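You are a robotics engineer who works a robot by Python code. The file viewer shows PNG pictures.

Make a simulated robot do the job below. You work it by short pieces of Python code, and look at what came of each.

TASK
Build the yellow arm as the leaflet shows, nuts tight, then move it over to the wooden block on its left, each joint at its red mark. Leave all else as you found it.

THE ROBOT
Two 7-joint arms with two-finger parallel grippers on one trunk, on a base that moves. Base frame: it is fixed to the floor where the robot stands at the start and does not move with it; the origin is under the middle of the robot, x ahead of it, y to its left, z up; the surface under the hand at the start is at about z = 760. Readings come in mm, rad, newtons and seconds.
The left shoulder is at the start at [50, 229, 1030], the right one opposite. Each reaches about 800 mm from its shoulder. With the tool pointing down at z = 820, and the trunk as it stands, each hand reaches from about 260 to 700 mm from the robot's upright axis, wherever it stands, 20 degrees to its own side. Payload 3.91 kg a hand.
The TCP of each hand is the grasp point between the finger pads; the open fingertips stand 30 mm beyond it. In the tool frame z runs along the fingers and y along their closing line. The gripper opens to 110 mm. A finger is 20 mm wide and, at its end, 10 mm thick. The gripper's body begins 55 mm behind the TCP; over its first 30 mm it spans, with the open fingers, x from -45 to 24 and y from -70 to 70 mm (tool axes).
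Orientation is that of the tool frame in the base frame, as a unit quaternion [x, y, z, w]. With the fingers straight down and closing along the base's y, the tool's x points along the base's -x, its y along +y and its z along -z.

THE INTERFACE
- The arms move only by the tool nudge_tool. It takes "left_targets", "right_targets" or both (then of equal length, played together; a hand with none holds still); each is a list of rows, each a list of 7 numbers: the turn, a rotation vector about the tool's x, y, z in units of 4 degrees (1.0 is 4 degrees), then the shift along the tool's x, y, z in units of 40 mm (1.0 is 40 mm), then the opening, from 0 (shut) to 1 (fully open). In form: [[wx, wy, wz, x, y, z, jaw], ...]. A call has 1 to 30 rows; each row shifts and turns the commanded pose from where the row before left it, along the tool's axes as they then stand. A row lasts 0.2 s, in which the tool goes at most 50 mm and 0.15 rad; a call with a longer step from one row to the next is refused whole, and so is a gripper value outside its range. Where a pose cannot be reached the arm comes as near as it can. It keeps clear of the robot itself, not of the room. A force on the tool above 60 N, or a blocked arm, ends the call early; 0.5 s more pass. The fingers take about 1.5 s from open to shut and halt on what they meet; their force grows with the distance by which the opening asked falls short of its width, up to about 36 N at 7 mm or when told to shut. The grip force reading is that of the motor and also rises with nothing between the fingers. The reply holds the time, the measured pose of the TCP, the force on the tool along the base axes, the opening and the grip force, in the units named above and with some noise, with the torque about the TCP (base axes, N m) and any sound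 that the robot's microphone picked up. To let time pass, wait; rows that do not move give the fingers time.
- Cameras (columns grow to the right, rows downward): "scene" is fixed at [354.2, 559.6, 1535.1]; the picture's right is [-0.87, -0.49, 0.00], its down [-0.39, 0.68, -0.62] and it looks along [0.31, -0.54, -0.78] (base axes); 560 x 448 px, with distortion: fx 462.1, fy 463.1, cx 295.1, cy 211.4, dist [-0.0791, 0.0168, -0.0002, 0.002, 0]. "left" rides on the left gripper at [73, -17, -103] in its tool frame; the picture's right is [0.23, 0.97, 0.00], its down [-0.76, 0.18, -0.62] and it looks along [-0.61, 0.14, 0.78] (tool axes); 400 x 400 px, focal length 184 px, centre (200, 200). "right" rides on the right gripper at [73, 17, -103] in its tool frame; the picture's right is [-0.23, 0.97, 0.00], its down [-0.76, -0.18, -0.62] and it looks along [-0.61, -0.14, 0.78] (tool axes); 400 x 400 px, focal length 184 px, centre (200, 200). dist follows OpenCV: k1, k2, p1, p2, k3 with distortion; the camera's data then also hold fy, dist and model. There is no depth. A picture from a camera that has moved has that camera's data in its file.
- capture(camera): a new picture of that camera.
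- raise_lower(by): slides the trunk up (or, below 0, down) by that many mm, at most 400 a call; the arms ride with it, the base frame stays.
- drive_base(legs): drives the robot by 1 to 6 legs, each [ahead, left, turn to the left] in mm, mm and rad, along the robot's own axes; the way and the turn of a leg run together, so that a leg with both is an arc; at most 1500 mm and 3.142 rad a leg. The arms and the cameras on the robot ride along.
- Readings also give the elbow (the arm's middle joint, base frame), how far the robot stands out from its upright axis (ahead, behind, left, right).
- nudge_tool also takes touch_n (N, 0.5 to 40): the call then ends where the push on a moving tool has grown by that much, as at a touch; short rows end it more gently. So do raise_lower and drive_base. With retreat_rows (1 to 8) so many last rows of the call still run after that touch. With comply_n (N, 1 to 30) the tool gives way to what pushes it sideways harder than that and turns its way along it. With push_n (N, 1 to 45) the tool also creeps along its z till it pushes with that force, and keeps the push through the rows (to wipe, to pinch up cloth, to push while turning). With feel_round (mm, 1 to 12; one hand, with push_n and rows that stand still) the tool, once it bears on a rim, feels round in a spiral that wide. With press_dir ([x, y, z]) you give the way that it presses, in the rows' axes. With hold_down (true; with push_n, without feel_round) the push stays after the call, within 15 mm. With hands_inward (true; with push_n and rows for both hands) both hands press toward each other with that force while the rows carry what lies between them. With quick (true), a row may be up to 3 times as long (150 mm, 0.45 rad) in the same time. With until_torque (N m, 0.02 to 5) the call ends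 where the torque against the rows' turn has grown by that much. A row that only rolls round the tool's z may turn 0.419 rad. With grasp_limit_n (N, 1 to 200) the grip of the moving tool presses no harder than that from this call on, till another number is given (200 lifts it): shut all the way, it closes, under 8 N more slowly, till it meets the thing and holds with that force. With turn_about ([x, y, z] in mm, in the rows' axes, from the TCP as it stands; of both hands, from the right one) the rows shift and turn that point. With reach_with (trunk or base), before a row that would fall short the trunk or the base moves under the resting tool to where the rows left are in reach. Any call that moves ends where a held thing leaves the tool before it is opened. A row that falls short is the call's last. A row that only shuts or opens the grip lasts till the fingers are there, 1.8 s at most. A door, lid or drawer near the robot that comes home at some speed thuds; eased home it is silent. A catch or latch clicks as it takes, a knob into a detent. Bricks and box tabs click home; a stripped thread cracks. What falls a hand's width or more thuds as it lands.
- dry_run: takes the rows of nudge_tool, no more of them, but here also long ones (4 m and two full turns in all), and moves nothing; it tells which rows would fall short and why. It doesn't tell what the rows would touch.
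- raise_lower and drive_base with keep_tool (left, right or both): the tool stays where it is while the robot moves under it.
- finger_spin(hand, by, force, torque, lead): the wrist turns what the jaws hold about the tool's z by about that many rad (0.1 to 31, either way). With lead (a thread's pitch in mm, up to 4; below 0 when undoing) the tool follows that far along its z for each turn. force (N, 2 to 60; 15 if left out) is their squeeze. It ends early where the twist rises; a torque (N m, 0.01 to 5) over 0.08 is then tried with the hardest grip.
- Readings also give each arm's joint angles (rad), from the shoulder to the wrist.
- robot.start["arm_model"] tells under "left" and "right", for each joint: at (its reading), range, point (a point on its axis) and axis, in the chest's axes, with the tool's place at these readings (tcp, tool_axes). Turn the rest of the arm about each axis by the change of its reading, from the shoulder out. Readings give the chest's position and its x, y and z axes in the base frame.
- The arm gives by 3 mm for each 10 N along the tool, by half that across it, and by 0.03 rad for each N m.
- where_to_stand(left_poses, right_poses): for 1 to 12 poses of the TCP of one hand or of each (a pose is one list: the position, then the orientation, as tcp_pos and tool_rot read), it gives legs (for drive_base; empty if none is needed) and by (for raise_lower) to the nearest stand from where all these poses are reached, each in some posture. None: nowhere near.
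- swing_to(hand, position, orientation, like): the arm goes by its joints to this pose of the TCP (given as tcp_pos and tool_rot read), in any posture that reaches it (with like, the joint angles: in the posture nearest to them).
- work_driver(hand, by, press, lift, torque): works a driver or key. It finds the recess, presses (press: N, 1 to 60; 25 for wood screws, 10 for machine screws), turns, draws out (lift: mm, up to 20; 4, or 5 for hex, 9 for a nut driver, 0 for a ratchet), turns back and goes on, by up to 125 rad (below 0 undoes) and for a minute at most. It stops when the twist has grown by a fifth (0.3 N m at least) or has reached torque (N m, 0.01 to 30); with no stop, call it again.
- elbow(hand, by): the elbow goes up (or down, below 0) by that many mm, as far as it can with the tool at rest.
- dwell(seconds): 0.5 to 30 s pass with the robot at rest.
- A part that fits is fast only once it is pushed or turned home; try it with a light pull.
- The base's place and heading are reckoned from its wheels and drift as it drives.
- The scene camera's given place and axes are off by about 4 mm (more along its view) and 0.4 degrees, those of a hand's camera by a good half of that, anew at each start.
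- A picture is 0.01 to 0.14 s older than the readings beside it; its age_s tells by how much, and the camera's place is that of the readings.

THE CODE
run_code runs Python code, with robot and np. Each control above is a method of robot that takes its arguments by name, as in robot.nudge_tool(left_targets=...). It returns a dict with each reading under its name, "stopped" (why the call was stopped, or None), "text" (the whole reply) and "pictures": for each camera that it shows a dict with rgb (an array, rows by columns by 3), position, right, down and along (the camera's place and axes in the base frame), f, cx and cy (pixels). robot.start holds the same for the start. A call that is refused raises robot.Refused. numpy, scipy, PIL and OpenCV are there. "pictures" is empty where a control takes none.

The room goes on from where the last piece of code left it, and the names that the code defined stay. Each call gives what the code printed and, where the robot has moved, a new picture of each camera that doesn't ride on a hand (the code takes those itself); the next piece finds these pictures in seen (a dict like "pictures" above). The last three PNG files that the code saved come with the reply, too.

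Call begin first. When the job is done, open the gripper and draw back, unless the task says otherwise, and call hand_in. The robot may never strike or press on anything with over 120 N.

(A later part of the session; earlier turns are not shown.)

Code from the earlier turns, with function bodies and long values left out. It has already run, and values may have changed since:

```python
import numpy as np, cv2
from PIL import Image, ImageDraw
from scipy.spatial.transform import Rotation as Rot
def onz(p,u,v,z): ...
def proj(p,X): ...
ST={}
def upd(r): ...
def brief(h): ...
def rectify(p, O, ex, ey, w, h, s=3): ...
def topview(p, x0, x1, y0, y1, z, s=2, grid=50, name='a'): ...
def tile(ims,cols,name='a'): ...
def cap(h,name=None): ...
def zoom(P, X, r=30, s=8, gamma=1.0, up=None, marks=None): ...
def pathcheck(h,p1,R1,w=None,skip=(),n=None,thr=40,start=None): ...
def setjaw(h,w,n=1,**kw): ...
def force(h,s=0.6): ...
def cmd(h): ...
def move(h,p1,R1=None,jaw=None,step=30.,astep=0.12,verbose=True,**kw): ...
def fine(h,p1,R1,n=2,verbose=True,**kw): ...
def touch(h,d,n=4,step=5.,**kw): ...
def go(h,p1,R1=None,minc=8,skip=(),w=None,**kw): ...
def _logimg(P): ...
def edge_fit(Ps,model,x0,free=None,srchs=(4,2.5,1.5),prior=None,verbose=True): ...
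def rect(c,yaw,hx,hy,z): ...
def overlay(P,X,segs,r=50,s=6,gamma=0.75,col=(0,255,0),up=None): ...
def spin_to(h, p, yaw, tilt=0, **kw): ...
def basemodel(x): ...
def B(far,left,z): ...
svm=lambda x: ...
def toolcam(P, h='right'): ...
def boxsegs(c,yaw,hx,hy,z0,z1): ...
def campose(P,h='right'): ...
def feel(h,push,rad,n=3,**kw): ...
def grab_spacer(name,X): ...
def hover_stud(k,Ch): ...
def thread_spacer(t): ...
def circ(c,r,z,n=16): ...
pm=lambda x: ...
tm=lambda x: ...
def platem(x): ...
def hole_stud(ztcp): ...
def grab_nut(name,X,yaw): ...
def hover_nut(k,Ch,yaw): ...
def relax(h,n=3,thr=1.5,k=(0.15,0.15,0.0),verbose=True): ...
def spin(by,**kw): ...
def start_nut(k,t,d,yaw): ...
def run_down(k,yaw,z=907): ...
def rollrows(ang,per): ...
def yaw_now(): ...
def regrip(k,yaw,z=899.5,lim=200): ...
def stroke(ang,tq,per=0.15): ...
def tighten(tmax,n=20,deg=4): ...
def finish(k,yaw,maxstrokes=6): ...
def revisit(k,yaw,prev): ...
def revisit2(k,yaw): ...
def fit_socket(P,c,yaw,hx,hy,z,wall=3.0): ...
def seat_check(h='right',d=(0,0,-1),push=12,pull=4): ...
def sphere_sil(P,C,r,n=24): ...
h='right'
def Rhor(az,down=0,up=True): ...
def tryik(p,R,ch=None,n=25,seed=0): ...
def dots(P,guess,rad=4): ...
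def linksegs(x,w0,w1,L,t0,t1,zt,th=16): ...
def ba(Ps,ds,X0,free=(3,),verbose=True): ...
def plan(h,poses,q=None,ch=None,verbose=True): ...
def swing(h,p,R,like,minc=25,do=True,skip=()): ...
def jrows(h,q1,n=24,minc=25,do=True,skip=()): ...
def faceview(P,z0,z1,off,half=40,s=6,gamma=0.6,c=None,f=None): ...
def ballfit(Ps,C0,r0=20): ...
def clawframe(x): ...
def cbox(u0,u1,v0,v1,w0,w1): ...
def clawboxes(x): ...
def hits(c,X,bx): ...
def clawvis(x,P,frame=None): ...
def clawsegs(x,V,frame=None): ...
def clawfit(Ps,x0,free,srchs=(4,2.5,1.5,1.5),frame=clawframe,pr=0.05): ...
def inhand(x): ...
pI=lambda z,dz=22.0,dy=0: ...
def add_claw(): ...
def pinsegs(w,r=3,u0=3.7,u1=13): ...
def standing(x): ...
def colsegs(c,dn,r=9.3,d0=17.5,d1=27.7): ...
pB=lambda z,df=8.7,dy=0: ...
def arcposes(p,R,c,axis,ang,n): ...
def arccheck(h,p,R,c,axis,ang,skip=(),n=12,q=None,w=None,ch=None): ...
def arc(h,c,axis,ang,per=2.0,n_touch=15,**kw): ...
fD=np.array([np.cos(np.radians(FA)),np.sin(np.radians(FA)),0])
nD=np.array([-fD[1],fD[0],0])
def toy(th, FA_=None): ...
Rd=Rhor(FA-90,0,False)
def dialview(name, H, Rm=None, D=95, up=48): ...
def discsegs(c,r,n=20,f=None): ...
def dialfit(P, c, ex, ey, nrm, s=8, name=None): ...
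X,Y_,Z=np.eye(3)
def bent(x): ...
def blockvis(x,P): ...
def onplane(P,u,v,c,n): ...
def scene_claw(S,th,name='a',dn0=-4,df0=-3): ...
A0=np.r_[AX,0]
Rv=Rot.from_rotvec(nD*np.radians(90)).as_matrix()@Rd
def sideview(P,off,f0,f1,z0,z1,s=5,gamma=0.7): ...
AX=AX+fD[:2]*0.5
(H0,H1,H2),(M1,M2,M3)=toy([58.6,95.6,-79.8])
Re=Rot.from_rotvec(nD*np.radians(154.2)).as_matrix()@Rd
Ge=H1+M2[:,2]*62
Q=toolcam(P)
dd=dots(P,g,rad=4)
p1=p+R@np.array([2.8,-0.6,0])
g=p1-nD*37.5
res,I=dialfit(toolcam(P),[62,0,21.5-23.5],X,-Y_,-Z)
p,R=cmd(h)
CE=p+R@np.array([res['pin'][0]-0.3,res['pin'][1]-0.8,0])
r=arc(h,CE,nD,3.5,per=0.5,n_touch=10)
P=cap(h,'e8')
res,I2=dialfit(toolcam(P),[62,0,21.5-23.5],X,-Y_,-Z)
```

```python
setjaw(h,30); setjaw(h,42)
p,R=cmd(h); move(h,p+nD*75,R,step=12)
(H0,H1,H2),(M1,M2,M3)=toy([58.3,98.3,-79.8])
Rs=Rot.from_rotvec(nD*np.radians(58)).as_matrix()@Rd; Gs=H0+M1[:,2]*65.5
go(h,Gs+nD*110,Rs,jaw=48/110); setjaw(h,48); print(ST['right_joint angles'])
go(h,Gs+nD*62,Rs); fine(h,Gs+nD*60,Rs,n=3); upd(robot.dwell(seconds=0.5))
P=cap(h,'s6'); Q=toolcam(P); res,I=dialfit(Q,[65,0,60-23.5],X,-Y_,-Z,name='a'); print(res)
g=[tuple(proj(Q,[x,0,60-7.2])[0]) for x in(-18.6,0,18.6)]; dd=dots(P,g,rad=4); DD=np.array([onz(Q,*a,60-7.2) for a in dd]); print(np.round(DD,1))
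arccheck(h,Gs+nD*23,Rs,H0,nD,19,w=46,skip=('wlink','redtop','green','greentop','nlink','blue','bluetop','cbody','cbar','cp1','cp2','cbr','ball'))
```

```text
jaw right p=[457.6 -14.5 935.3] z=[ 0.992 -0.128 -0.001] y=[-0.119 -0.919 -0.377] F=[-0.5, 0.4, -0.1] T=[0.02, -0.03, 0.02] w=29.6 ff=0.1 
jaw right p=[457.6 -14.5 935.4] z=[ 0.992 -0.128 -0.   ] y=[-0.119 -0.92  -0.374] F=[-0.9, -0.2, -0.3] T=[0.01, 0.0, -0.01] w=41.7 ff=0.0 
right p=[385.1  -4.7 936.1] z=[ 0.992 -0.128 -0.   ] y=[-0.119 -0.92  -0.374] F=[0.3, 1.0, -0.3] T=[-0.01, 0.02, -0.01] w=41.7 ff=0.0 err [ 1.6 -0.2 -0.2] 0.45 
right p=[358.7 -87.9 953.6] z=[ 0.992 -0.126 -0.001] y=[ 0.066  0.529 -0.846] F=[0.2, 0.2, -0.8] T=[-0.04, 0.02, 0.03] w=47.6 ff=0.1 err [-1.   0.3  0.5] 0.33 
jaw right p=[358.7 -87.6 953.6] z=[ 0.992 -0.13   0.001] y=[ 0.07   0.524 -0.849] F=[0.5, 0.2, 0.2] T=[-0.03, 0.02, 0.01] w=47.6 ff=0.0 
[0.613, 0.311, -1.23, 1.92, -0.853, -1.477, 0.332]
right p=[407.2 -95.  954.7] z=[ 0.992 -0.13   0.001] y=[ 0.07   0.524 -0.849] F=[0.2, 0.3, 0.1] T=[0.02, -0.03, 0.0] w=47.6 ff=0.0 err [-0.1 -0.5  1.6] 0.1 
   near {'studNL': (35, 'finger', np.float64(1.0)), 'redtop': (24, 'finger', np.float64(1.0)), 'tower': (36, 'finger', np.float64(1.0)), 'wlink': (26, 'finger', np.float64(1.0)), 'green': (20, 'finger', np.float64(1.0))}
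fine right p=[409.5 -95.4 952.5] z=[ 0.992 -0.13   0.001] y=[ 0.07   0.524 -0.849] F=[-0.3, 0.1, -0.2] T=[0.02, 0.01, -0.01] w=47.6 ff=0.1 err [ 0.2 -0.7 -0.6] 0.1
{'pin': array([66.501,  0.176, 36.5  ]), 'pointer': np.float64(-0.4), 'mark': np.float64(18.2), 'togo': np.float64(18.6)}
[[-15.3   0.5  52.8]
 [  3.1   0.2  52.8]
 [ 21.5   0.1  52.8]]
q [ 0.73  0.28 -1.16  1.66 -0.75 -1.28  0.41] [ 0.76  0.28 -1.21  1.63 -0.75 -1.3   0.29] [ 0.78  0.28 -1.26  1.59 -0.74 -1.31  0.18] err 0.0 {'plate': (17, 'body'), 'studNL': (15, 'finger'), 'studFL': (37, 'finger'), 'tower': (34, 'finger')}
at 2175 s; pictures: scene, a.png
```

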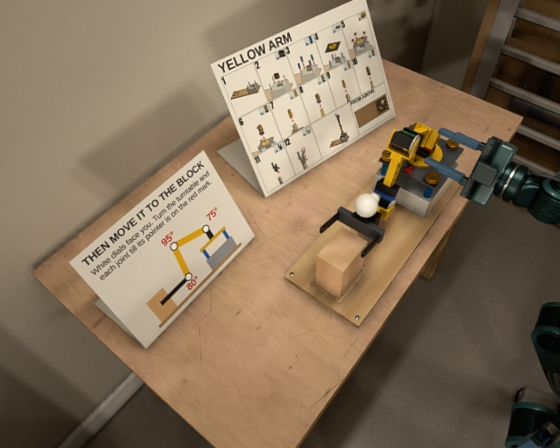

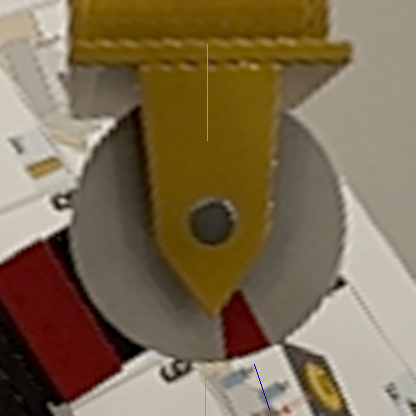

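```python
p,R=cmd(h); p1=p+R@np.array([1.2,-0.5,0]); g=p1-nD*37.5
r=touch(h,g-cmd(h)[0],n=3,step=5); assert not r['stopped']
fine(h,g,Rs,n=1); setjaw(h,0,grasp_limit_n=200); print(force(h))
P=cap(h,'s7'); res,I=dialfit(toolcam(P),[65,0,23-23.5],X,-Y_,-Z); print(res)
p,R=cmd(h); CS=p+R@np.array([res['pin'][0]-0.3,res['pin'][1]-0.8,0]); print(CS,H0)
Sb=robot.capture(camera='scene')['pictures']['scene']
r=arc(h,CS,nD,8,per=0.6,n_touch=10); print(force(h))
P=cap(h,'s8'); res,I2=dialfit(toolcam(P),[65,0,23-23.5],X,-Y_,-Z,name='b'); print(res)
S=robot.capture(camera='scene')['pictures']['scene']; x2=scene_claw(S,[75.5-res['togo'],98.3,-79.8])
```

```text
touch none moved [37.1 -6.3 -0.8] right p=[ 446.5 -101.7  951.8] z=[ 0.992 -0.13   0.001] y=[ 0.07   0.524 -0.849] F=[0.7, -0.2, 0.3] T=[0.02, 0.0, -0.05] w=47.6 ff=0.1 
fine right p=[ 446.5 -101.7  951.8] z=[ 0.992 -0.13   0.001] y=[ 0.07   0.524 -0.849] F=[0.7, -0.2, 0.3] T=[0.02, 0.0, -0.05] w=47.6 ff=0.1 err [ 0.2 -0.7 -1. ] 0.1
jaw right p=[ 446.6 -101.7  951.8] z=[ 0.992 -0.13   0.001] y=[ 0.07   0.524 -0.849] F=[0.0, 0.7, 0.3] T=[0.03, -0.03, 0.0] w=30.2 ff=35.9 
(array([0.7, 0.2, 0.2]), array([0.  , 0.02, 0.01]))
{'pin': array([64.366,  0.517, -0.5  ]), 'pointer': np.float64(0.8), 'mark': np.float64(17.7), 'togo': np.float64(16.9)}
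[ 439.251 -155.164  918.925] [ 461.465 -157.804  918.7  ]
arc 8 ok right p=[446.3 -97.6 946.2] z=[ 0.992 -0.13  -0.   ] y=[ 0.053  0.409 -0.911] F=[-1.7, -1.3, 1.1] T=[0.17, 0.01, -0.02] w=30.2 ff=35.5 
(array([-1.5, -1.9,  2.1]), array([ 0.13, -0.01, -0.05]))
{'pin': array([64.395,  0.47 , -0.5  ]), 'pointer': np.float64(0.4), 'mark': np.float64(10.2), 'togo': np.float64(9.8)}
[488.2  42.3 854.6  82.   84.2  38.9  32.5  24.5  90.6  10.5  24.8  13.9  13.3  15.   53.7  41.6  12.5  17.2  48.    3.7] [] 225 0.36
bar n 4.2 f from near face -5.5 z 846.6
tips n 3.6 f from near face 45.9 z 864.3
at 2182 s; pictures: scene, b.png, a.png
```

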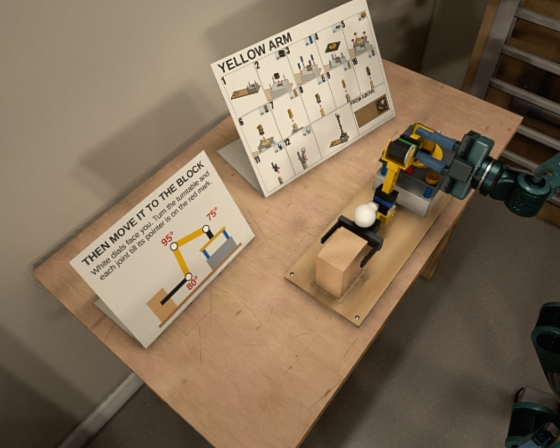

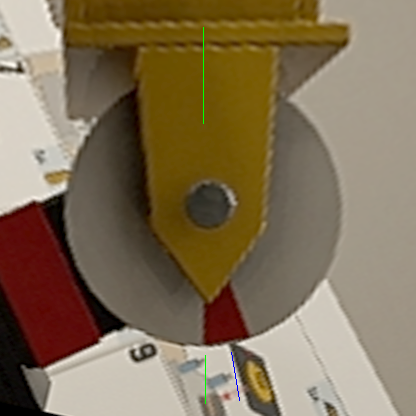

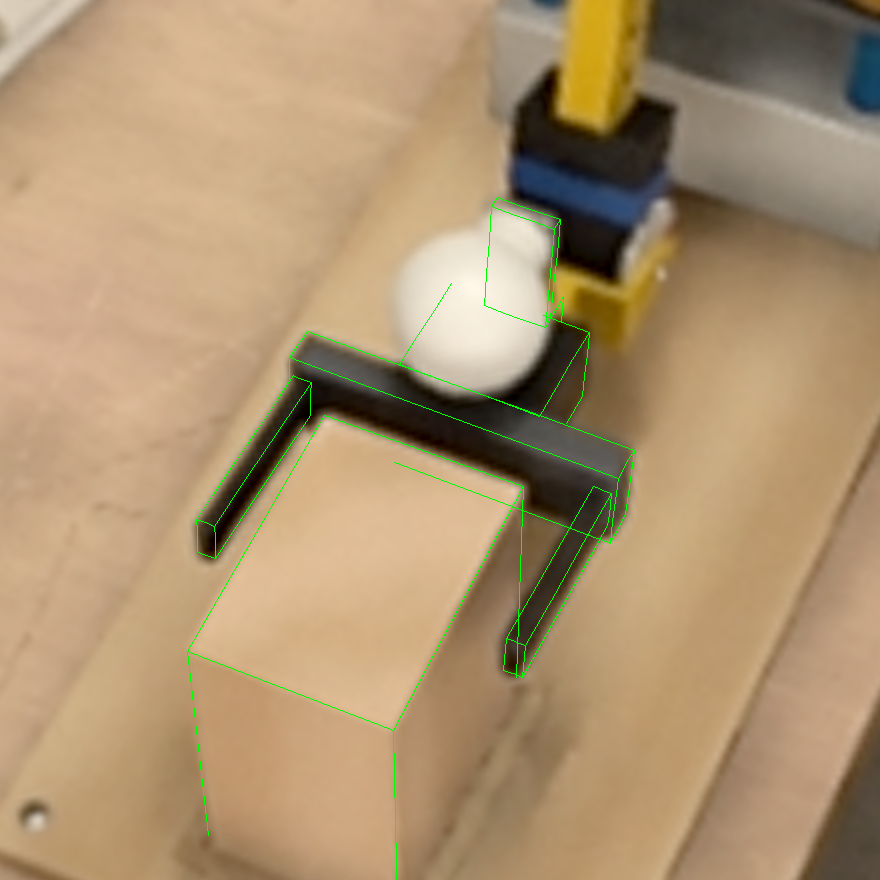

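```python
r=arc(h,CS,nD,8.5,per=0.6,n_touch=10); print(force(h))
P=cap(h,'s9'); res,I1=dialfit(toolcam(P),[65,0,23-23.5],X,-Y_,-Z); print(res)
if abs(res['togo'])>0.5:
    r=arc(h,CS,nD,float(np.clip(res['togo'],-3,3)),per=0.4,n_touch=10); print(force(h))
P=cap(h,'s10'); res,I2=dialfit(toolcam(P),[65,0,23-23.5],X,-Y_,-Z); print(res); tile([I1,I2],2,'b')
S=robot.capture(camera='scene')['pictures']['scene']; x2=scene_claw(S,[75.5-res['togo'],98.3,-79.8])
topview(S,420,510,-200,-80,869,s=7,grid=0,name='c')
```

```text
arc 8.5 ok right p=[447.3 -94.4 936.4] z=[ 0.991 -0.131 -0.   ] y=[ 0.036  0.272 -0.962] F=[0.9, -0.4, 0.5] T=[0.43, 0.03, -0.07] w=30.2 ff=36.1 
(array([0.7, 0. , 0.8]), array([0.28, 0.09, 0.01]))
{'pin': array([64.429,  0.525, -0.5  ]), 'pointer': np.float64(0.2), 'mark': np.float64(1.8), 'togo': np.float64(1.6)}
arc 1.6 ok right p=[447.3 -94.1 935.1] z=[ 0.991 -0.132 -0.002] y=[ 0.032  0.253 -0.967] F=[0.4, 0.4, -0.9] T=[0.46, 0.02, 0.0] w=30.2 ff=35.9 
(array([ 0. , -0.1, -0.2]), array([0.38, 0.06, 0.02]))
{'pin': array([64.423,  0.566, -0.5  ]), 'pointer': np.float64(0.6), 'mark': np.float64(0.7), 'togo': np.float64(0.1)}
[485.9  26.9 822.   81.1  93.9  38.9  32.5  24.5  90.6  10.5  24.8  13.9  13.3  15.   53.7  41.6  12.5  17.2  48.    3.7] [] 203 0.36
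bar n 3.8 f from near face -23.0 z 806.7
tips n 2.2 f from near face 30.7 z 815.5
at 2187 s; pictures: scene, b.png, a.png, c.png
```

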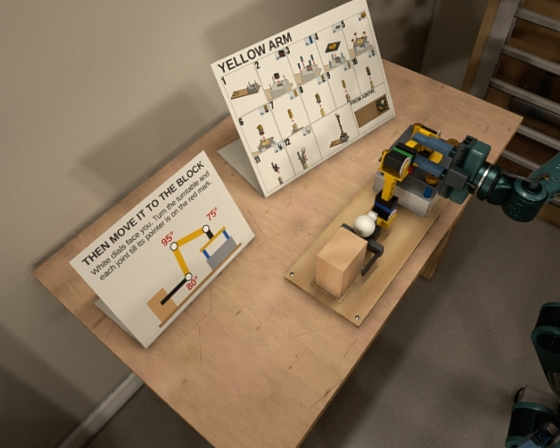

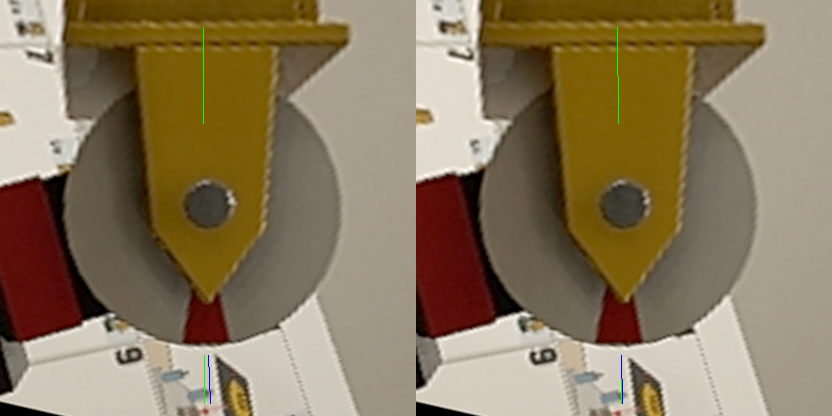

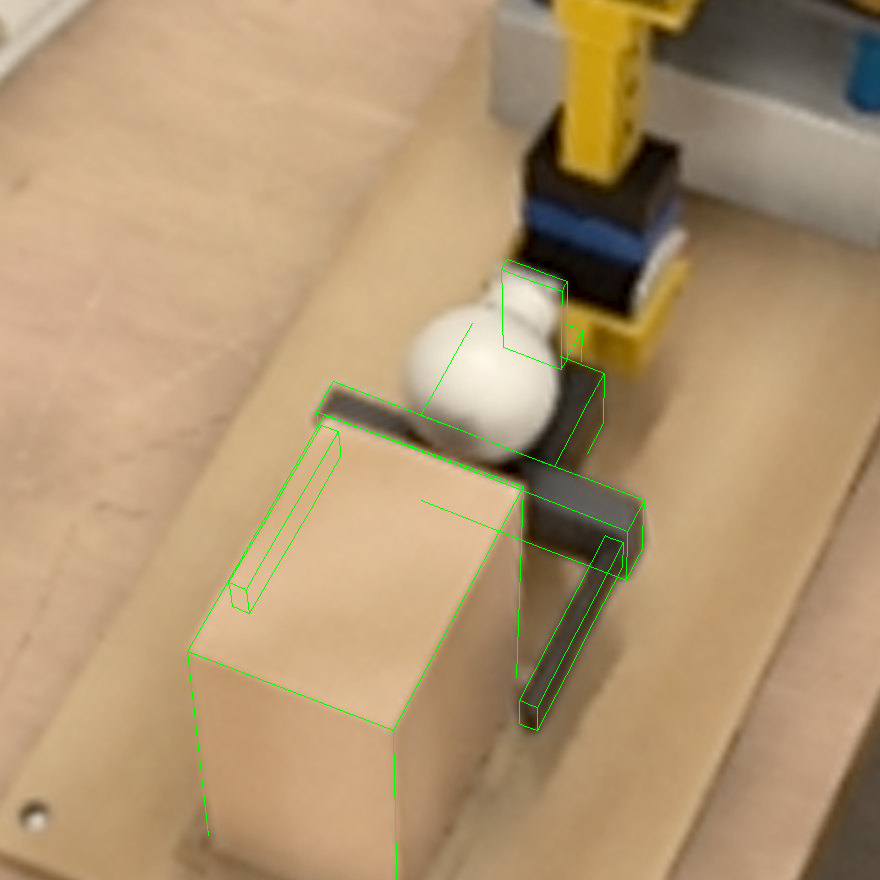

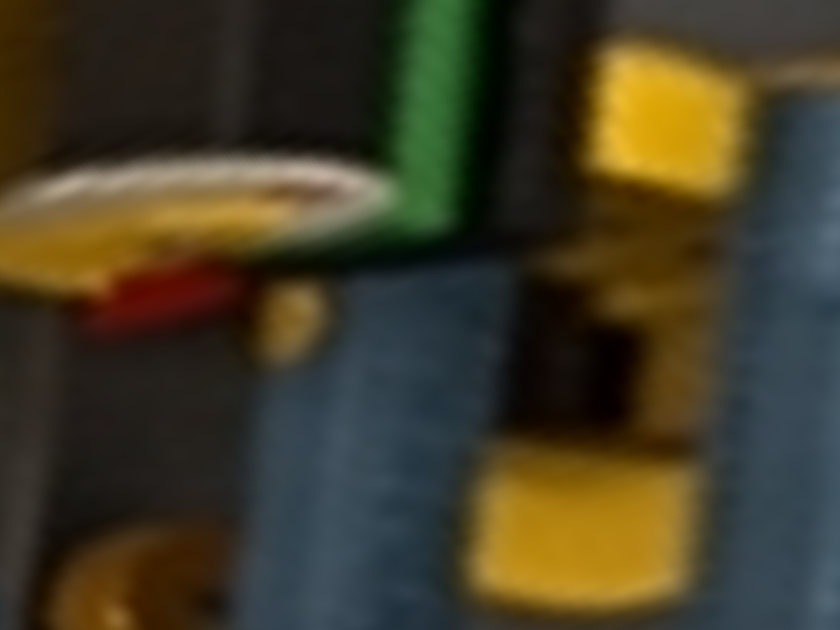

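```python
setjaw(h,37); setjaw(h,45); upd(robot.dwell(seconds=2.0))
P=cap(h,'s11'); res,I1=dialfit(toolcam(P),[65,0,23-23.5],X,-Y_,-Z); print(res)
p,R=cmd(h); move(h,p+nD*85,R,step=12)
(H0,H1,H2),(M1,M2,M3)=toy([75,98.3,-79.8])
Re=Rot.from_rotvec(nD*np.radians(173.3)).as_matrix()@Rd
Ge=H1+M2[:,2]*60
go(h,Ge+nD*115,Re,jaw=42/110); setjaw(h,42); print(ST['right_joint angles'])
go(h,Ge+nD*62,Re); fine(h,Ge+nD*60,Re,n=3); upd(robot.dwell(seconds=0.5))
P=cap(h,'e9'); Q=toolcam(P); res,I=dialfit(Q,[62,0,60-23.5],X,-Y_,-Z); print(res); tile([I1,I],2,'a')
g=[tuple(proj(Q,[x+res['pin'][0]-61.5,0,60-7.2])[0]) for x in(-13.7,0,13.7)]; dd=dots(P,g,rad=4); DD=np.array([onz(Q,*a,60-7.2) for a in dd]); print(np.round(DD,1))
print(pathcheck(h,Ge+nD*22,Re,w=42,skip=('nlink',),thr=35))
```

```text
jaw right p=[447.3 -94.  935.3] z=[ 0.991 -0.133  0.002] y=[ 0.034  0.236 -0.971] F=[-0.3, 0.7, -1.0] T=[0.02, 0.03, -0.01] w=37.3 ff=0.1 
jaw right p=[447.4 -94.  935.3] z=[ 0.991 -0.131  0.002] y=[ 0.033  0.235 -0.972] F=[-0.5, 0.6, -0.1] T=[0.01, 0.01, 0.03] w=45.1 ff=0.0 
{'pin': array([64.691,  1.703, -0.5  ]), 'pointer': np.float64(-0.2), 'mark': np.float64(-0.1), 'togo': np.float64(0.1)}
right p=[364.3 -83.2 936. ] z=[ 0.991 -0.131  0.002] y=[ 0.033  0.235 -0.972] F=[0.5, -0.8, 1.2] T=[0.01, -0.01, -0.02] w=45.1 ff=0.1 err [ 1.3 -0.7  1.5] 0.44 
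right p=[367.1  -2.6 894.9] z=[ 0.991 -0.137  0.005] y=[-0.136 -0.984 -0.112] F=[-0.1, 0.1, 0.3] T=[-0.03, -0.02, 0.0] w=41.9 ff=0.0 err [ 1.1 -0.3 -0.3] 0.55 
   near {'plate': (33, 'finger', np.float64(0.29)), 'studNL': (24, 'finger', np.float64(0.21))}
jaw right p=[367.   -2.4 894.9] z=[ 0.991 -0.133  0.005] y=[-0.132 -0.985 -0.114] F=[0.2, 0.3, -0.7] T=[0.01, 0.06, 0.01] w=41.9 ff=0.1 
[0.934, 0.061, -1.705, 1.522, -0.62, -1.703, -1.283]
right p=[420.  -10.1 896.2] z=[ 0.992 -0.129  0.   ] y=[-0.128 -0.986 -0.109] F=[-0.1, -0.1, 0.4] T=[-0.01, 0.0, -0.02] w=41.9 ff=0.2 err [ 1.5 -0.9  1. ] 0.46 
   near {'greentop': (20, 'finger', np.float64(1.0)), 'wlink': (39, 'finger', np.float64(1.0)), 'green': (28, 'finger', np.float64(1.0)), 'nlink': (26, 'finger', np.float64(1.0)), 'blue': (17, 'finger', np.float64(1.0)), 'cbr': (32, 'finger', np.float64(1.0)), 'ball': (27, 'finger', np.float64(1.0))}
fine right p=[421.  -10.6 894.8] z=[ 0.992 -0.129  0.   ] y=[-0.128 -0.986 -0.109] F=[0.3, 0.1, 0.1] T=[0.01, 0.01, 0.0] w=41.9 ff=0.1 err [ 0.5 -1.2 -0.4] 0.46
{'pin': array([60.373,  0.166, 36.5  ]), 'pointer': np.float64(1.4), 'mark': np.float64(-1.7), 'togo': np.float64(-3.1)}
[[-14.2   1.8  52.8]
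 [ -0.3   1.4  52.8]
 [ 13.6   1.1  52.8]]
({'plate': (25, 'body', np.float64(1.0)), 'studNL': (24, 'body', np.float64(1.0)), 'greentop': (17, 'finger', np.float64(1.0)), 'wlink': (28, 'finger', np.float64(1.0)), 'green': (25, 'finger', np.float64(1.0)), 'blue': (14, 'finger', np.float64(0.5)), 'cbr': (20, 'finger', np.float64(1.0)), 'ball': (19, 'finger', np.float64(1.0))}, array([ 1.02 ,  0.034, -1.655,  1.24 , -0.538, -1.439, -1.195]))
at 2198 s; pictures: scene, a.png
```

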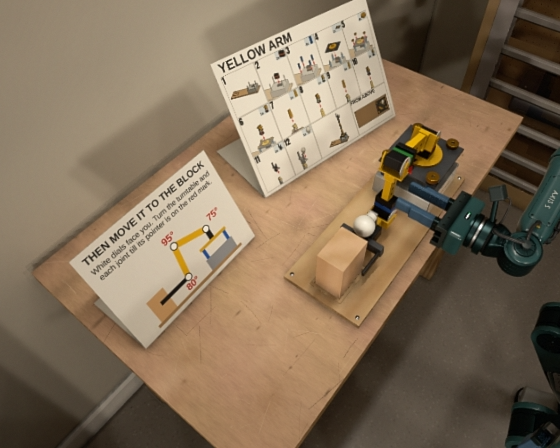

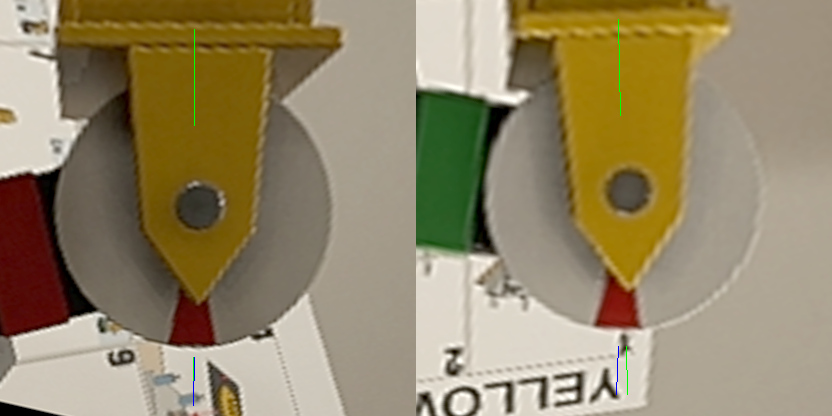

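```python
p,R=cmd(h); Re2=Rot.from_rotvec(nD*np.radians(1.1)).as_matrix()@Re; p1=p+R@np.array([-1.0,0.7,0]); fine(h,p1,Re2,n=1)
g=p1-nD*37
r=touch(h,g-cmd(h)[0],n=3,step=5); assert not r['stopped']
fine(h,g,Re2,n=1); setjaw(h,0,grasp_limit_n=200); print(force(h))
P=cap(h,'e10'); res,I=dialfit(toolcam(P),[62,0,22-23.5],X,-Y_,-Z); print(res); ims=[I]
p,R=cmd(h); CE=p+R@np.array([res['pin'][0]-0.3,res['pin'][1]-0.8,0]); print(CE,H1)
for k in range(2):
    if abs(res['togo'])<0.5: break
    r=arc(h,CE,nD,float(np.clip(res['togo'],-4,4)),per=0.4,n_touch=10); print(force(h))
    P=cap(h,'e11'); res,I=dialfit(toolcam(P),[62,0,22-23.5],X,-Y_,-Z); print(res); ims.append(I)
tile(ims,len(ims),'a')
```

```text
fine right p=[419.5 -10.2 893.4] z=[ 0.992 -0.126 -0.002] y=[-0.125 -0.987 -0.098] F=[0.4, 0.4, -0.1] T=[-0.01, 0.05, 0.04] w=41.9 ff=0.0 err [-1.   0.  -0.7] 0.3
touch none moved [37.2 -5.9 -0.3] right p=[456.7 -16.1 893.1] z=[ 0.992 -0.129 -0.002] y=[-0.128 -0.987 -0.098] F=[0.5, 0.6, -0.6] T=[0.02, -0.02, -0.03] w=41.9 ff=0.0 
fine right p=[456.7 -16.1 893.1] z=[ 0.992 -0.129 -0.002] y=[-0.128 -0.987 -0.098] F=[0.5, 0.6, -0.6] T=[0.02, -0.02, -0.03] w=41.9 ff=0.0 err [-0.5 -1.  -1. ] 0.16
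jaw right p=[457.7 -15.5 892.7] z=[ 0.992 -0.128 -0.003] y=[-0.128 -0.987 -0.097] F=[-0.1, 0.6, 0.0] T=[-0.02, 0.05, 0.02] w=22.7 ff=36.0 
(array([-0.1,  1.4, -0.1]), array([0.  , 0.01, 0.02]))
{'pin': array([62.681,  0.356, -1.5  ]), 'pointer': np.float64(0.8), 'mark': np.float64(-2.2), 'togo': np.float64(-3.0)}
[456.409 -20.822 956.04 ] [479.053 -24.21  954.805]
arc -3.0 ok right p=[458.  -13.4 892.8] z=[ 0.991 -0.133 -0.   ] y=[-0.132 -0.982 -0.133] F=[-0.8, -2.5, 0.1] T=[-0.14, 0.04, -0.02] w=22.6 ff=36.4 
(array([ 0. , -2.9,  0.5]), array([-0.16,  0.04,  0.03]))
{'pin': array([62.714,  0.373, -1.5  ]), 'pointer': np.float64(0.8), 'mark': np.float64(-0.0), 'togo': np.float64(-0.8)}
arc -0.8 ok right p=[458.  -12.7 893.8] z=[ 0.991 -0.133 -0.   ] y=[-0.131 -0.98  -0.153] F=[0.2, -4.5, 0.3] T=[-0.11, 0.06, -0.12] w=22.6 ff=35.7 
(array([ 0.7, -3.8,  0.2]), array([-0.12,  0.02, -0.09]))
{'pin': array([62.704,  0.375, -1.5  ]), 'pointer': np.float64(1.2), 'mark': np.float64(0.9), 'togo': np.float64(-0.3)}
at 2206 s; pictures: scene, a.png
```

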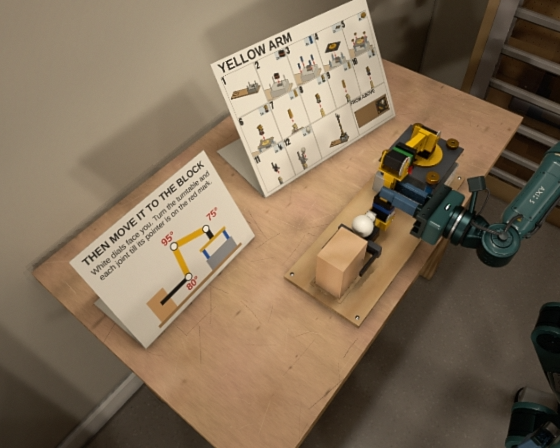

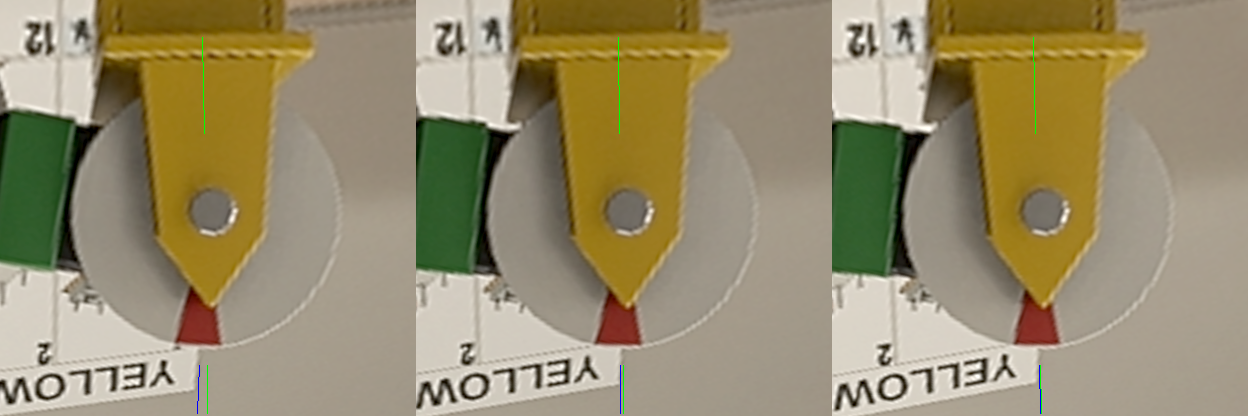

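```python
setjaw(h,30); setjaw(h,42)
p,R=cmd(h); move(h,p+nD*85,R,step=12)
(H0,H1,H2),(M1,M2,M3)=toy([75,95,-80])
upd(robot.dwell(seconds=3))
def check_dial(name,H,M,Rm,side=62,v=100):
    p=H+nD*v-Rm[:,0]*side-Rm[:,1]*14
    go(h,p,Rm,verbose=False); upd(robot.dwell(seconds=0.6)); P=cap(h,name)
    res,I=dialfit(P,H+nD*23.5,-M[:,2],-M[:,0],nD); print(name,res,brief(h)); return I
Rv=Rot.from_rotvec(nD*np.radians(90)).as_matrix()@Rd
ims=[]
ims.append(check_dial('fG',H1,M2,Rot.from_rotvec(nD*np.radians(130)).as_matrix()@Rd))
ims.append(check_dial('fR',H0,M1,Rv))
ims.append(check_dial('fB',H2+[0,0,0],M3,Rot.from_rotvec(nD*np.radians(70)).as_matrix()@Rd,side=66,v=105))
tile(ims,3,'a')
```

```text
jaw right p=[458.2 -10.5 894.5] z=[ 0.991 -0.132  0.006] y=[-0.13  -0.979 -0.16 ] F=[-0.1, 0.2, 0.5] T=[0.0, -0.01, 0.01] w=29.9 ff=0.1 
jaw right p=[458.2 -10.6 894.6] z=[ 0.991 -0.132  0.006] y=[-0.13  -0.979 -0.16 ] F=[0.1, -1.3, -0.6] T=[-0.04, 0.02, 0.0] w=41.6 ff=0.0 
right p=[371.6   0.1 893.1] z=[ 0.991 -0.133  0.005] y=[-0.131 -0.979 -0.159] F=[-0.7, -0.4, -0.8] T=[0.02, -0.06, 0.03] w=41.6 ff=0.0 err [-1.8  0.4 -1.1] 0.39 
fG {'pin': array([455.738, -21.266, 954.283]), 'pointer': np.float64(3.6), 'mark': np.float64(1.2), 'togo': np.float64(-2.4)} right p=[386.   44.6 924.1] z=[ 0.991 -0.131  0.001] y=[-0.083 -0.635 -0.768] F=[-0.8, 1.5, -0.5] T=[-0.03, -0.02, 0.0] w=41.6 ff=0.0
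fR {'pin': array([ 437.916, -156.639,  917.82 ]), 'pointer': np.float64(1.8), 'mark': np.float64(0.8), 'togo': np.float64(-1.0)} right p=[372.6 -84.  933.5] z=[ 0.992 -0.127  0.001] y=[ 0.001  0.003 -1.   ] F=[-0.1, -0.3, 0.1] T=[0.03, -0.01, -0.02] w=41.6 ff=0.0
fB {'pin': array([458.14 ,  -3.019, 823.575]), 'pointer': np.float64(4.8), 'mark': np.float64(3.1), 'togo': np.float64(-1.7)} right p=[385.2  69.  862.7] z=[ 0.992 -0.127 -0.002] y=[ 0.041  0.337 -0.941] F=[0.1, 0.3, -0.5] T=[-0.01, 0.01, 0.04] w=41.6 ff=0.1
at 2219 s; pictures: scene, a.png
```

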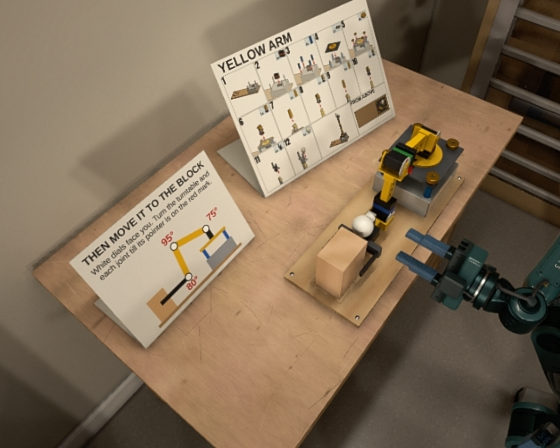

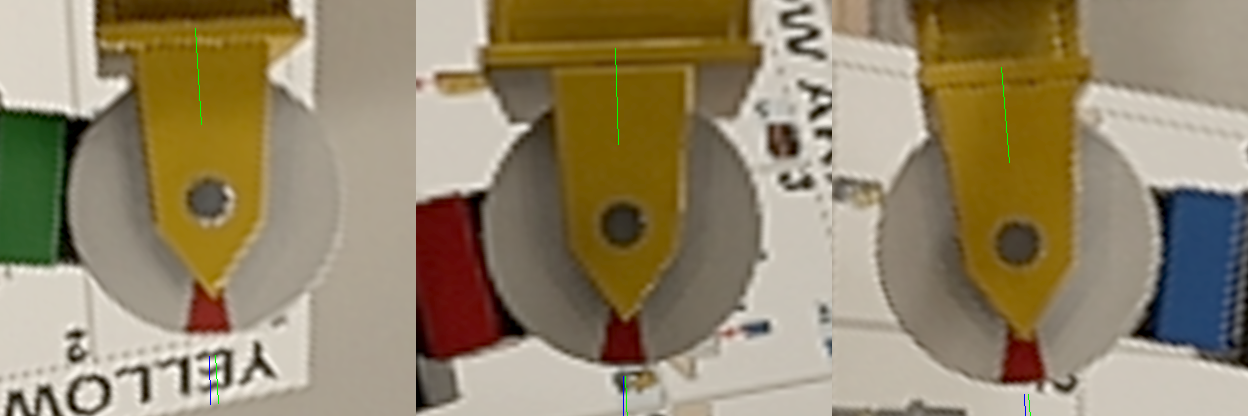

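```python
go(h,A0+fD*225+nD*125+[0,0,890],Rv,jaw=1.0); upd(robot.dwell(seconds=2.0))
PS=[]; ts=[]
for k in range(3):
    P=cap(h,f'cr{k}'); PS.append(P); ts.append(ST['t'])
    if k<2: upd(robot.dwell(seconds=30))
def shift(a,b,box):
    g=lambda P:cv2.cvtColor(P['rgb'],cv2.COLOR_RGB2GRAY).astype(np.float32)
    u,v,r=box; A=g(a)[v-r:v+r,u-r:u+r]; B_=g(b)[v-r:v+r,u-r:u+r]
    W=np.eye(2,3,dtype=np.float32); _,W=cv2.findTransformECC(A,B_,W,cv2.MOTION_TRANSLATION); return np.round(W[:,2],2)
for nm,Xp in(('bar',H2+M3@np.array([0,45,74.])),('tip',H2+M3@np.array([0,44,125.])),('wristpin',H2+nD*23),('elbowpin',H1+nD*23),('blockcorner',A0+fD*253+nD*26+[0,0,868])):
    u,v=proj(PS[0],Xp)[0].astype(int)
    try: print(nm,(u,v),[shift(PS[0],PS[k],(u,v,10)) for k in(1,2)])
    except Exception as e: print(nm,'x')
print(ts); sideview(PS[2],23,80,350,770,1000,s=3.5).save('a.png')
```

```text
right p=[367.7  81.2 890.4] z=[ 0.992 -0.129 -0.003] y=[-0.003 -0.003 -1.   ] F=[-0.5, 0.9, 0.2] T=[0.0, -0.01, 0.02] w=109.9 ff=0.1 err [0.9 0.1 0.4] 0.26 
bar (np.int64(261), np.int64(139)) [array([-0.01,  0.01], dtype=float32), array([ 0.01, -0.02], dtype=float32)]
tip (np.int64(261), np.int64(180)) [array([-0.01, -0.01], dtype=float32), array([-0.01,  0.01], dtype=float32)]
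wristpin (np.int64(252), np.int64(48)) [array([0.02, 0.02], dtype=float32), array([-0.01, -0.05], dtype=float32)]
elbowpin (np.int64(104), np.int64(57)) [array([-0.02,  0.  ], dtype=float32), array([-0.04, -0.02], dtype=float32)]
blockcorner (np.int64(222), np.int64(158)) [array([-0.02, -0.  ], dtype=float32), array([0.01, 0.02], dtype=float32)]
[2221.8, 2251.8, 2281.8]
at 2282 s; pictures: scene, a.png
```

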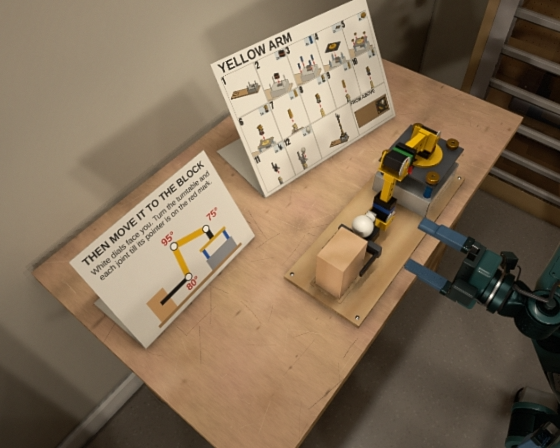

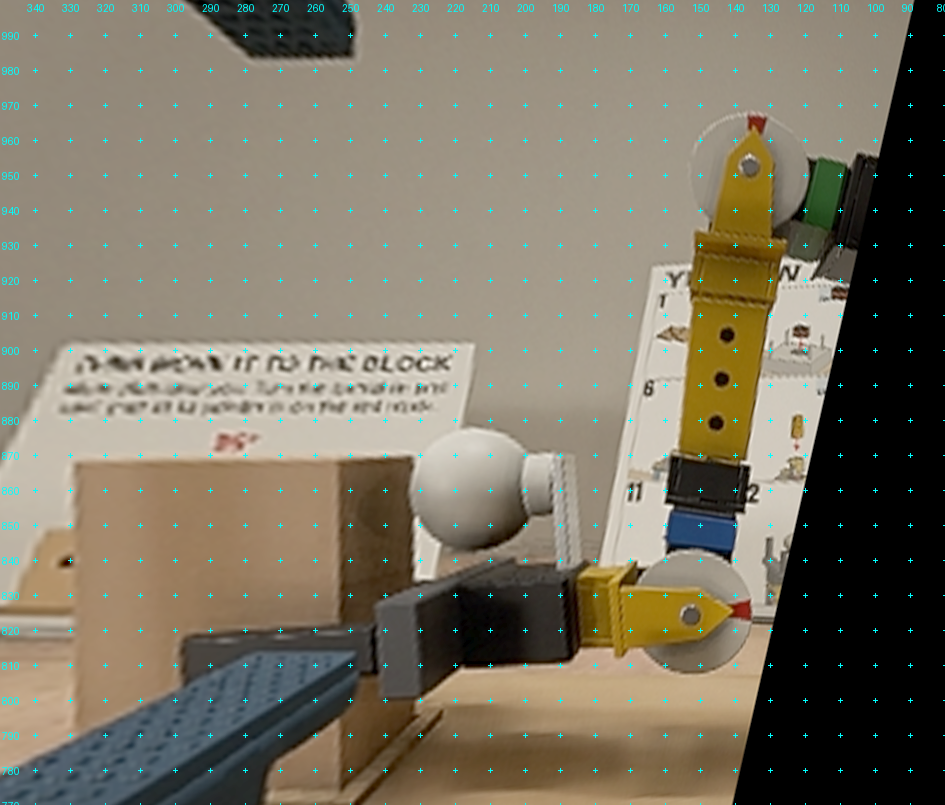

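```python
(H0,H1,H2),(M1,M2,M3)=toy([75.5,97,-78.7])
Re=Rot.from_rotvec(nD*np.radians(172.7)).as_matrix()@Rd
Ge=H1+M2[:,2]*61.5
go(h,Ge+nD*125,Re,jaw=42/110); setjaw(h,42)
go(h,Ge+nD*62,Re); fine(h,Ge+nD*60,Re,n=3); upd(robot.dwell(seconds=0.5))
P=cap(h,'e12'); Q=toolcam(P); res,I=dialfit(Q,[62,0,60-23.5],X,-Y_,-Z); print(res); ims=[I]
g=[tuple(proj(Q,[x+res['pin'][0]-61.5,res['pin'][1],60-7.2])[0]) for x in(-13.7,0,13.7)]; dd=dots(P,g,rad=4); DD=np.array([onz(Q,*a,60-7.2) for a in dd]); print(np.round(DD,1))
assert abs(DD[1,0])<5 and abs(DD[1,1])<5 and abs(res['pointer'])<3
p,R=cmd(h); Re2=Rot.from_rotvec(nD*np.radians(res['pointer']-0.6)).as_matrix()@Re; p1=p+R@np.array([DD[1,0]-1.0,DD[1,1]-0.7,0]); fine(h,p1,Re2,n=1)
g=p1-nD*37
r=touch(h,g-cmd(h)[0],n=3,step=5); assert not r['stopped']
fine(h,g,Re2,n=1); setjaw(h,0,grasp_limit_n=200); print(force(h))
P=cap(h,'e13'); res,I=dialfit(toolcam(P),[62,0,22-23.5],X,-Y_,-Z); print(res); ims.append(I)
p,R=cmd(h); CE=p+R@np.array([res['pin'][0]-0.3,res['pin'][1]-0.8,0])
r=arc(h,CE,nD,float(np.clip(res['togo']-1.8,-4.5,0)),per=0.4,n_touch=10); print(force(h))
P=cap(h,'e14'); res,I=dialfit(toolcam(P),[62,0,22-23.5],X,-Y_,-Z); print(res); ims.append(I)
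setjaw(h,30); setjaw(h,42); upd(robot.dwell(seconds=2))
P=cap(h,'e15'); res,I=dialfit(toolcam(P),[62,0,22-23.5],X,-Y_,-Z); print(res); ims.append(I)
tile([i.resize((330,330)) for i in ims],4,'a')
```

```text
right p=[356.9  -0.9 892.4] z=[ 0.992 -0.13  -0.001] y=[-0.129 -0.984 -0.122] F=[0.4, 0.5, -1.1] T=[-0.01, -0.01, 0.02] w=42.1 ff=0.0 err [ 0.7 -1.3 -0.3] 0.32 
   near {'plate': (37, 'finger', np.float64(1.0)), 'studNL': (36, 'finger', np.float64(1.0))}
jaw right p=[356.9  -0.6 892.5] z=[ 0.991 -0.131 -0.001] y=[-0.131 -0.984 -0.123] F=[-0.2, 0.3, -0.1] T=[-0.04, 0.0, 0.01] w=42.1 ff=0.1 
right p=[419.7  -7.7 893.1] z=[ 0.992 -0.129 -0.001] y=[-0.128 -0.984 -0.126] F=[-0.2, 0.4, -0.1] T=[0.01, -0.02, 0.0] w=42.1 ff=0.1 err [1.  0.2 0.4] 0.15 
   near {'greentop': (21, 'finger', np.float64(1.0)), 'green': (30, 'finger', np.float64(1.0)), 'nlink': (26, 'finger', np.float64(1.0)), 'blue': (15, 'finger', np.float64(1.0)), 'cbr': (32, 'finger', np.float64(1.0)), 'ball': (28, 'finger', np.float64(1.0))}
fine right p=[419.9  -8.1 893.9] z=[ 0.992 -0.127 -0.001] y=[-0.126 -0.984 -0.124] F=[-0.9, -0.1, -0.4] T=[-0.01, -0.04, 0.03] w=42.1 ff=0.0 err [-0.8  0.   1.2] 0.25
{'pin': array([61.846,  1.369, 36.5  ]), 'pointer': np.float64(-0.4), 'mark': np.float64(-0.7), 'togo': np.float64(-0.3)}
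[[-11.4   0.6  52.8]
 [  2.2   0.7  52.8]
 [ 16.    0.8  52.8]]
fine right p=[419.7  -7.9 894.1] z=[ 0.991 -0.133  0.002] y=[-0.131 -0.981 -0.141] F=[0.2, -0.8, -0.6] T=[0.03, -0.02, -0.02] w=42.1 ff=0.1 err [-0.8  0.3  0. ] 0.25
touch none moved [36.7 -5.6 -1.3] right p=[456.4 -13.5 892.8] z=[ 0.991 -0.13   0.002] y=[-0.129 -0.981 -0.144] F=[-0.2, -0.5, -0.3] T=[-0.01, 0.02, -0.03] w=42.1 ff=0.0 
fine right p=[456.4 -13.5 892.8] z=[ 0.991 -0.13   0.002] y=[-0.129 -0.981 -0.144] F=[-0.2, -0.5, -0.3] T=[-0.01, 0.02, -0.03] w=42.1 ff=0.0 err [-0.8 -0.4 -1.3] 0.11
jaw right p=[456.5 -13.5 892.9] z=[ 0.992 -0.129  0.002] y=[-0.127 -0.981 -0.146] F=[0.4, -0.4, -0.8] T=[0.05, 0.02, 0.01] w=23.1 ff=36.2 
(array([0.6, 0. , 0.3]), array([0.  , 0.02, 0.  ]))
{'pin': array([62.465,  0.607, -1.5  ]), 'pointer': np.float64(0.8), 'mark': np.float64(0.7), 'togo': np.float64(-0.1)}
arc -1.9000000000000001 ok right p=[456.  -11.2 893.4] z=[ 0.991 -0.132  0.003] y=[-0.13  -0.977 -0.168] F=[0.6, -1.4, 0.1] T=[-0.23, 0.08, 0.03] w=23.1 ff=36.6 
(array([ 0. , -1.6,  0.3]), array([-0.22,  0.01,  0.02]))
{'pin': array([62.456,  0.541, -1.5  ]), 'pointer': np.float64(1.4), 'mark': np.float64(1.8), 'togo': np.float64(0.4)}
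jaw right p=[456.7 -11.1 894.5] z=[ 0.991 -0.131 -0.003] y=[-0.13  -0.976 -0.173] F=[0.3, -0.1, 0.4] T=[0.0, 0.0, 0.01] w=29.9 ff=0.0 
jaw right p=[456.7 -11.3 894.5] z=[ 0.991 -0.131 -0.003] y=[-0.13  -0.976 -0.176] F=[0.5, -0.4, 0.7] T=[0.02, -0.01, 0.0] w=41.6 ff=0.1 
{'pin': array([62.06 ,  0.372, -1.5  ]), 'pointer': np.float64(1.6), 'mark': np.float64(2.4), 'togo': np.float64(0.8)}
at 2296 s; pictures: scene, a.png
```

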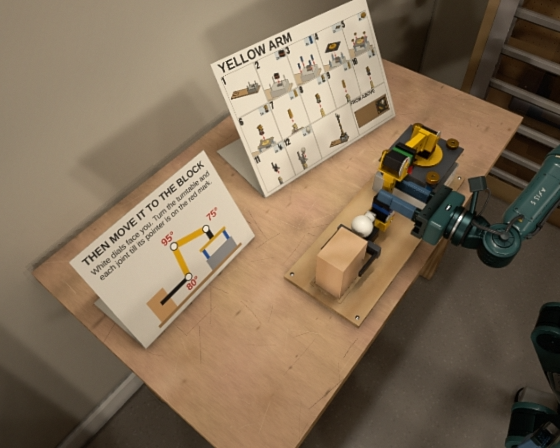

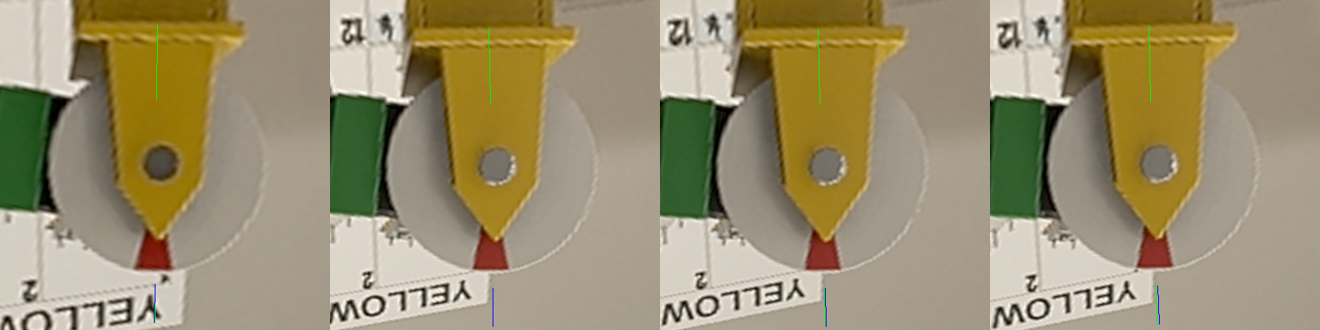

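```python
p,R=cmd(h); move(h,p+nD*100,R,step=12)
(H0,H1,H2),(M1,M2,M3)=toy([75.5,95.3,-79])
Ru=Rot.from_rotvec(nD*np.radians(180)).as_matrix()@Rd
go(h,A0+fD*100+nD*125+[0,0,930],Ru,verbose=False)
go(h,A0+fD*55+nD*105+[0,0,935],Ru,jaw=1.0); upd(robot.dwell(seconds=1.5)); P=cap(h,'tf1')
def boardview(P,z,f0,f1,n0,n1,s=6):
    a=rectify(P,A0+fD*f1+nD*n0+[0,0,z],-fD,nD,f1-f0,n1-n0,s); im=Image.fromarray((255*(a/255.)**0.7).astype(np.uint8)); d=ImageDraw.Draw(im)
    for k in range(0,int((f1-f0)*s),10): d.line([(k,-n0*s),(k+2,-n0*s)],fill=(0,255,0))
    return im
tile([boardview(P,865,-10,80,-50,50),boardview(P,872,-10,80,-50,50)],2,'a')
go(h,A0+fD*150+nD*175+[0,0,900],Rv); upd(robot.dwell(seconds=1.0)); P=cap(h,'fin1'); sideview(P,23,-20,350,760,1000,s=3).save('b.png')
S=robot.capture(camera='scene')['pictures']['scene']; zoom(S,[480,-20,860],r=220,s=2.2)[0].save('c.png')
```

```text
right p=[358.3   2.5 894. ] z=[ 0.991 -0.131 -0.003] y=[-0.13  -0.976 -0.173] F=[-0.4, -0.8, 0.2] T=[-0.01, -0.01, 0.01] w=41.6 ff=0.1 err [ 0.3  0.6 -0.1] 0.25 
right p=[363.3 -89.9 935.4] z=[ 0.991 -0.135 -0.002] y=[-0.135 -0.991 -0.003] F=[0.8, 0.3, 0.1] T=[0.04, 0.02, 0.0] w=107.0 ff=1.5 err [-1.2  0.2  0.4] 0.34 
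right p=[307.1  13.9 900.2] z=[ 0.991 -0.132  0.002] y=[ 0.002  0.002 -1.   ] F=[-0.8, 0.2, -0.2] T=[0.02, 0.02, 0.01] w=109.8 ff=0.0 err [-0.4  0.6  0.2] 0.18 
   near {'studNL': (37, 'finger', np.float64(0.31))}
at 2306 s; pictures: scene, a.png, b.png, c.png
```

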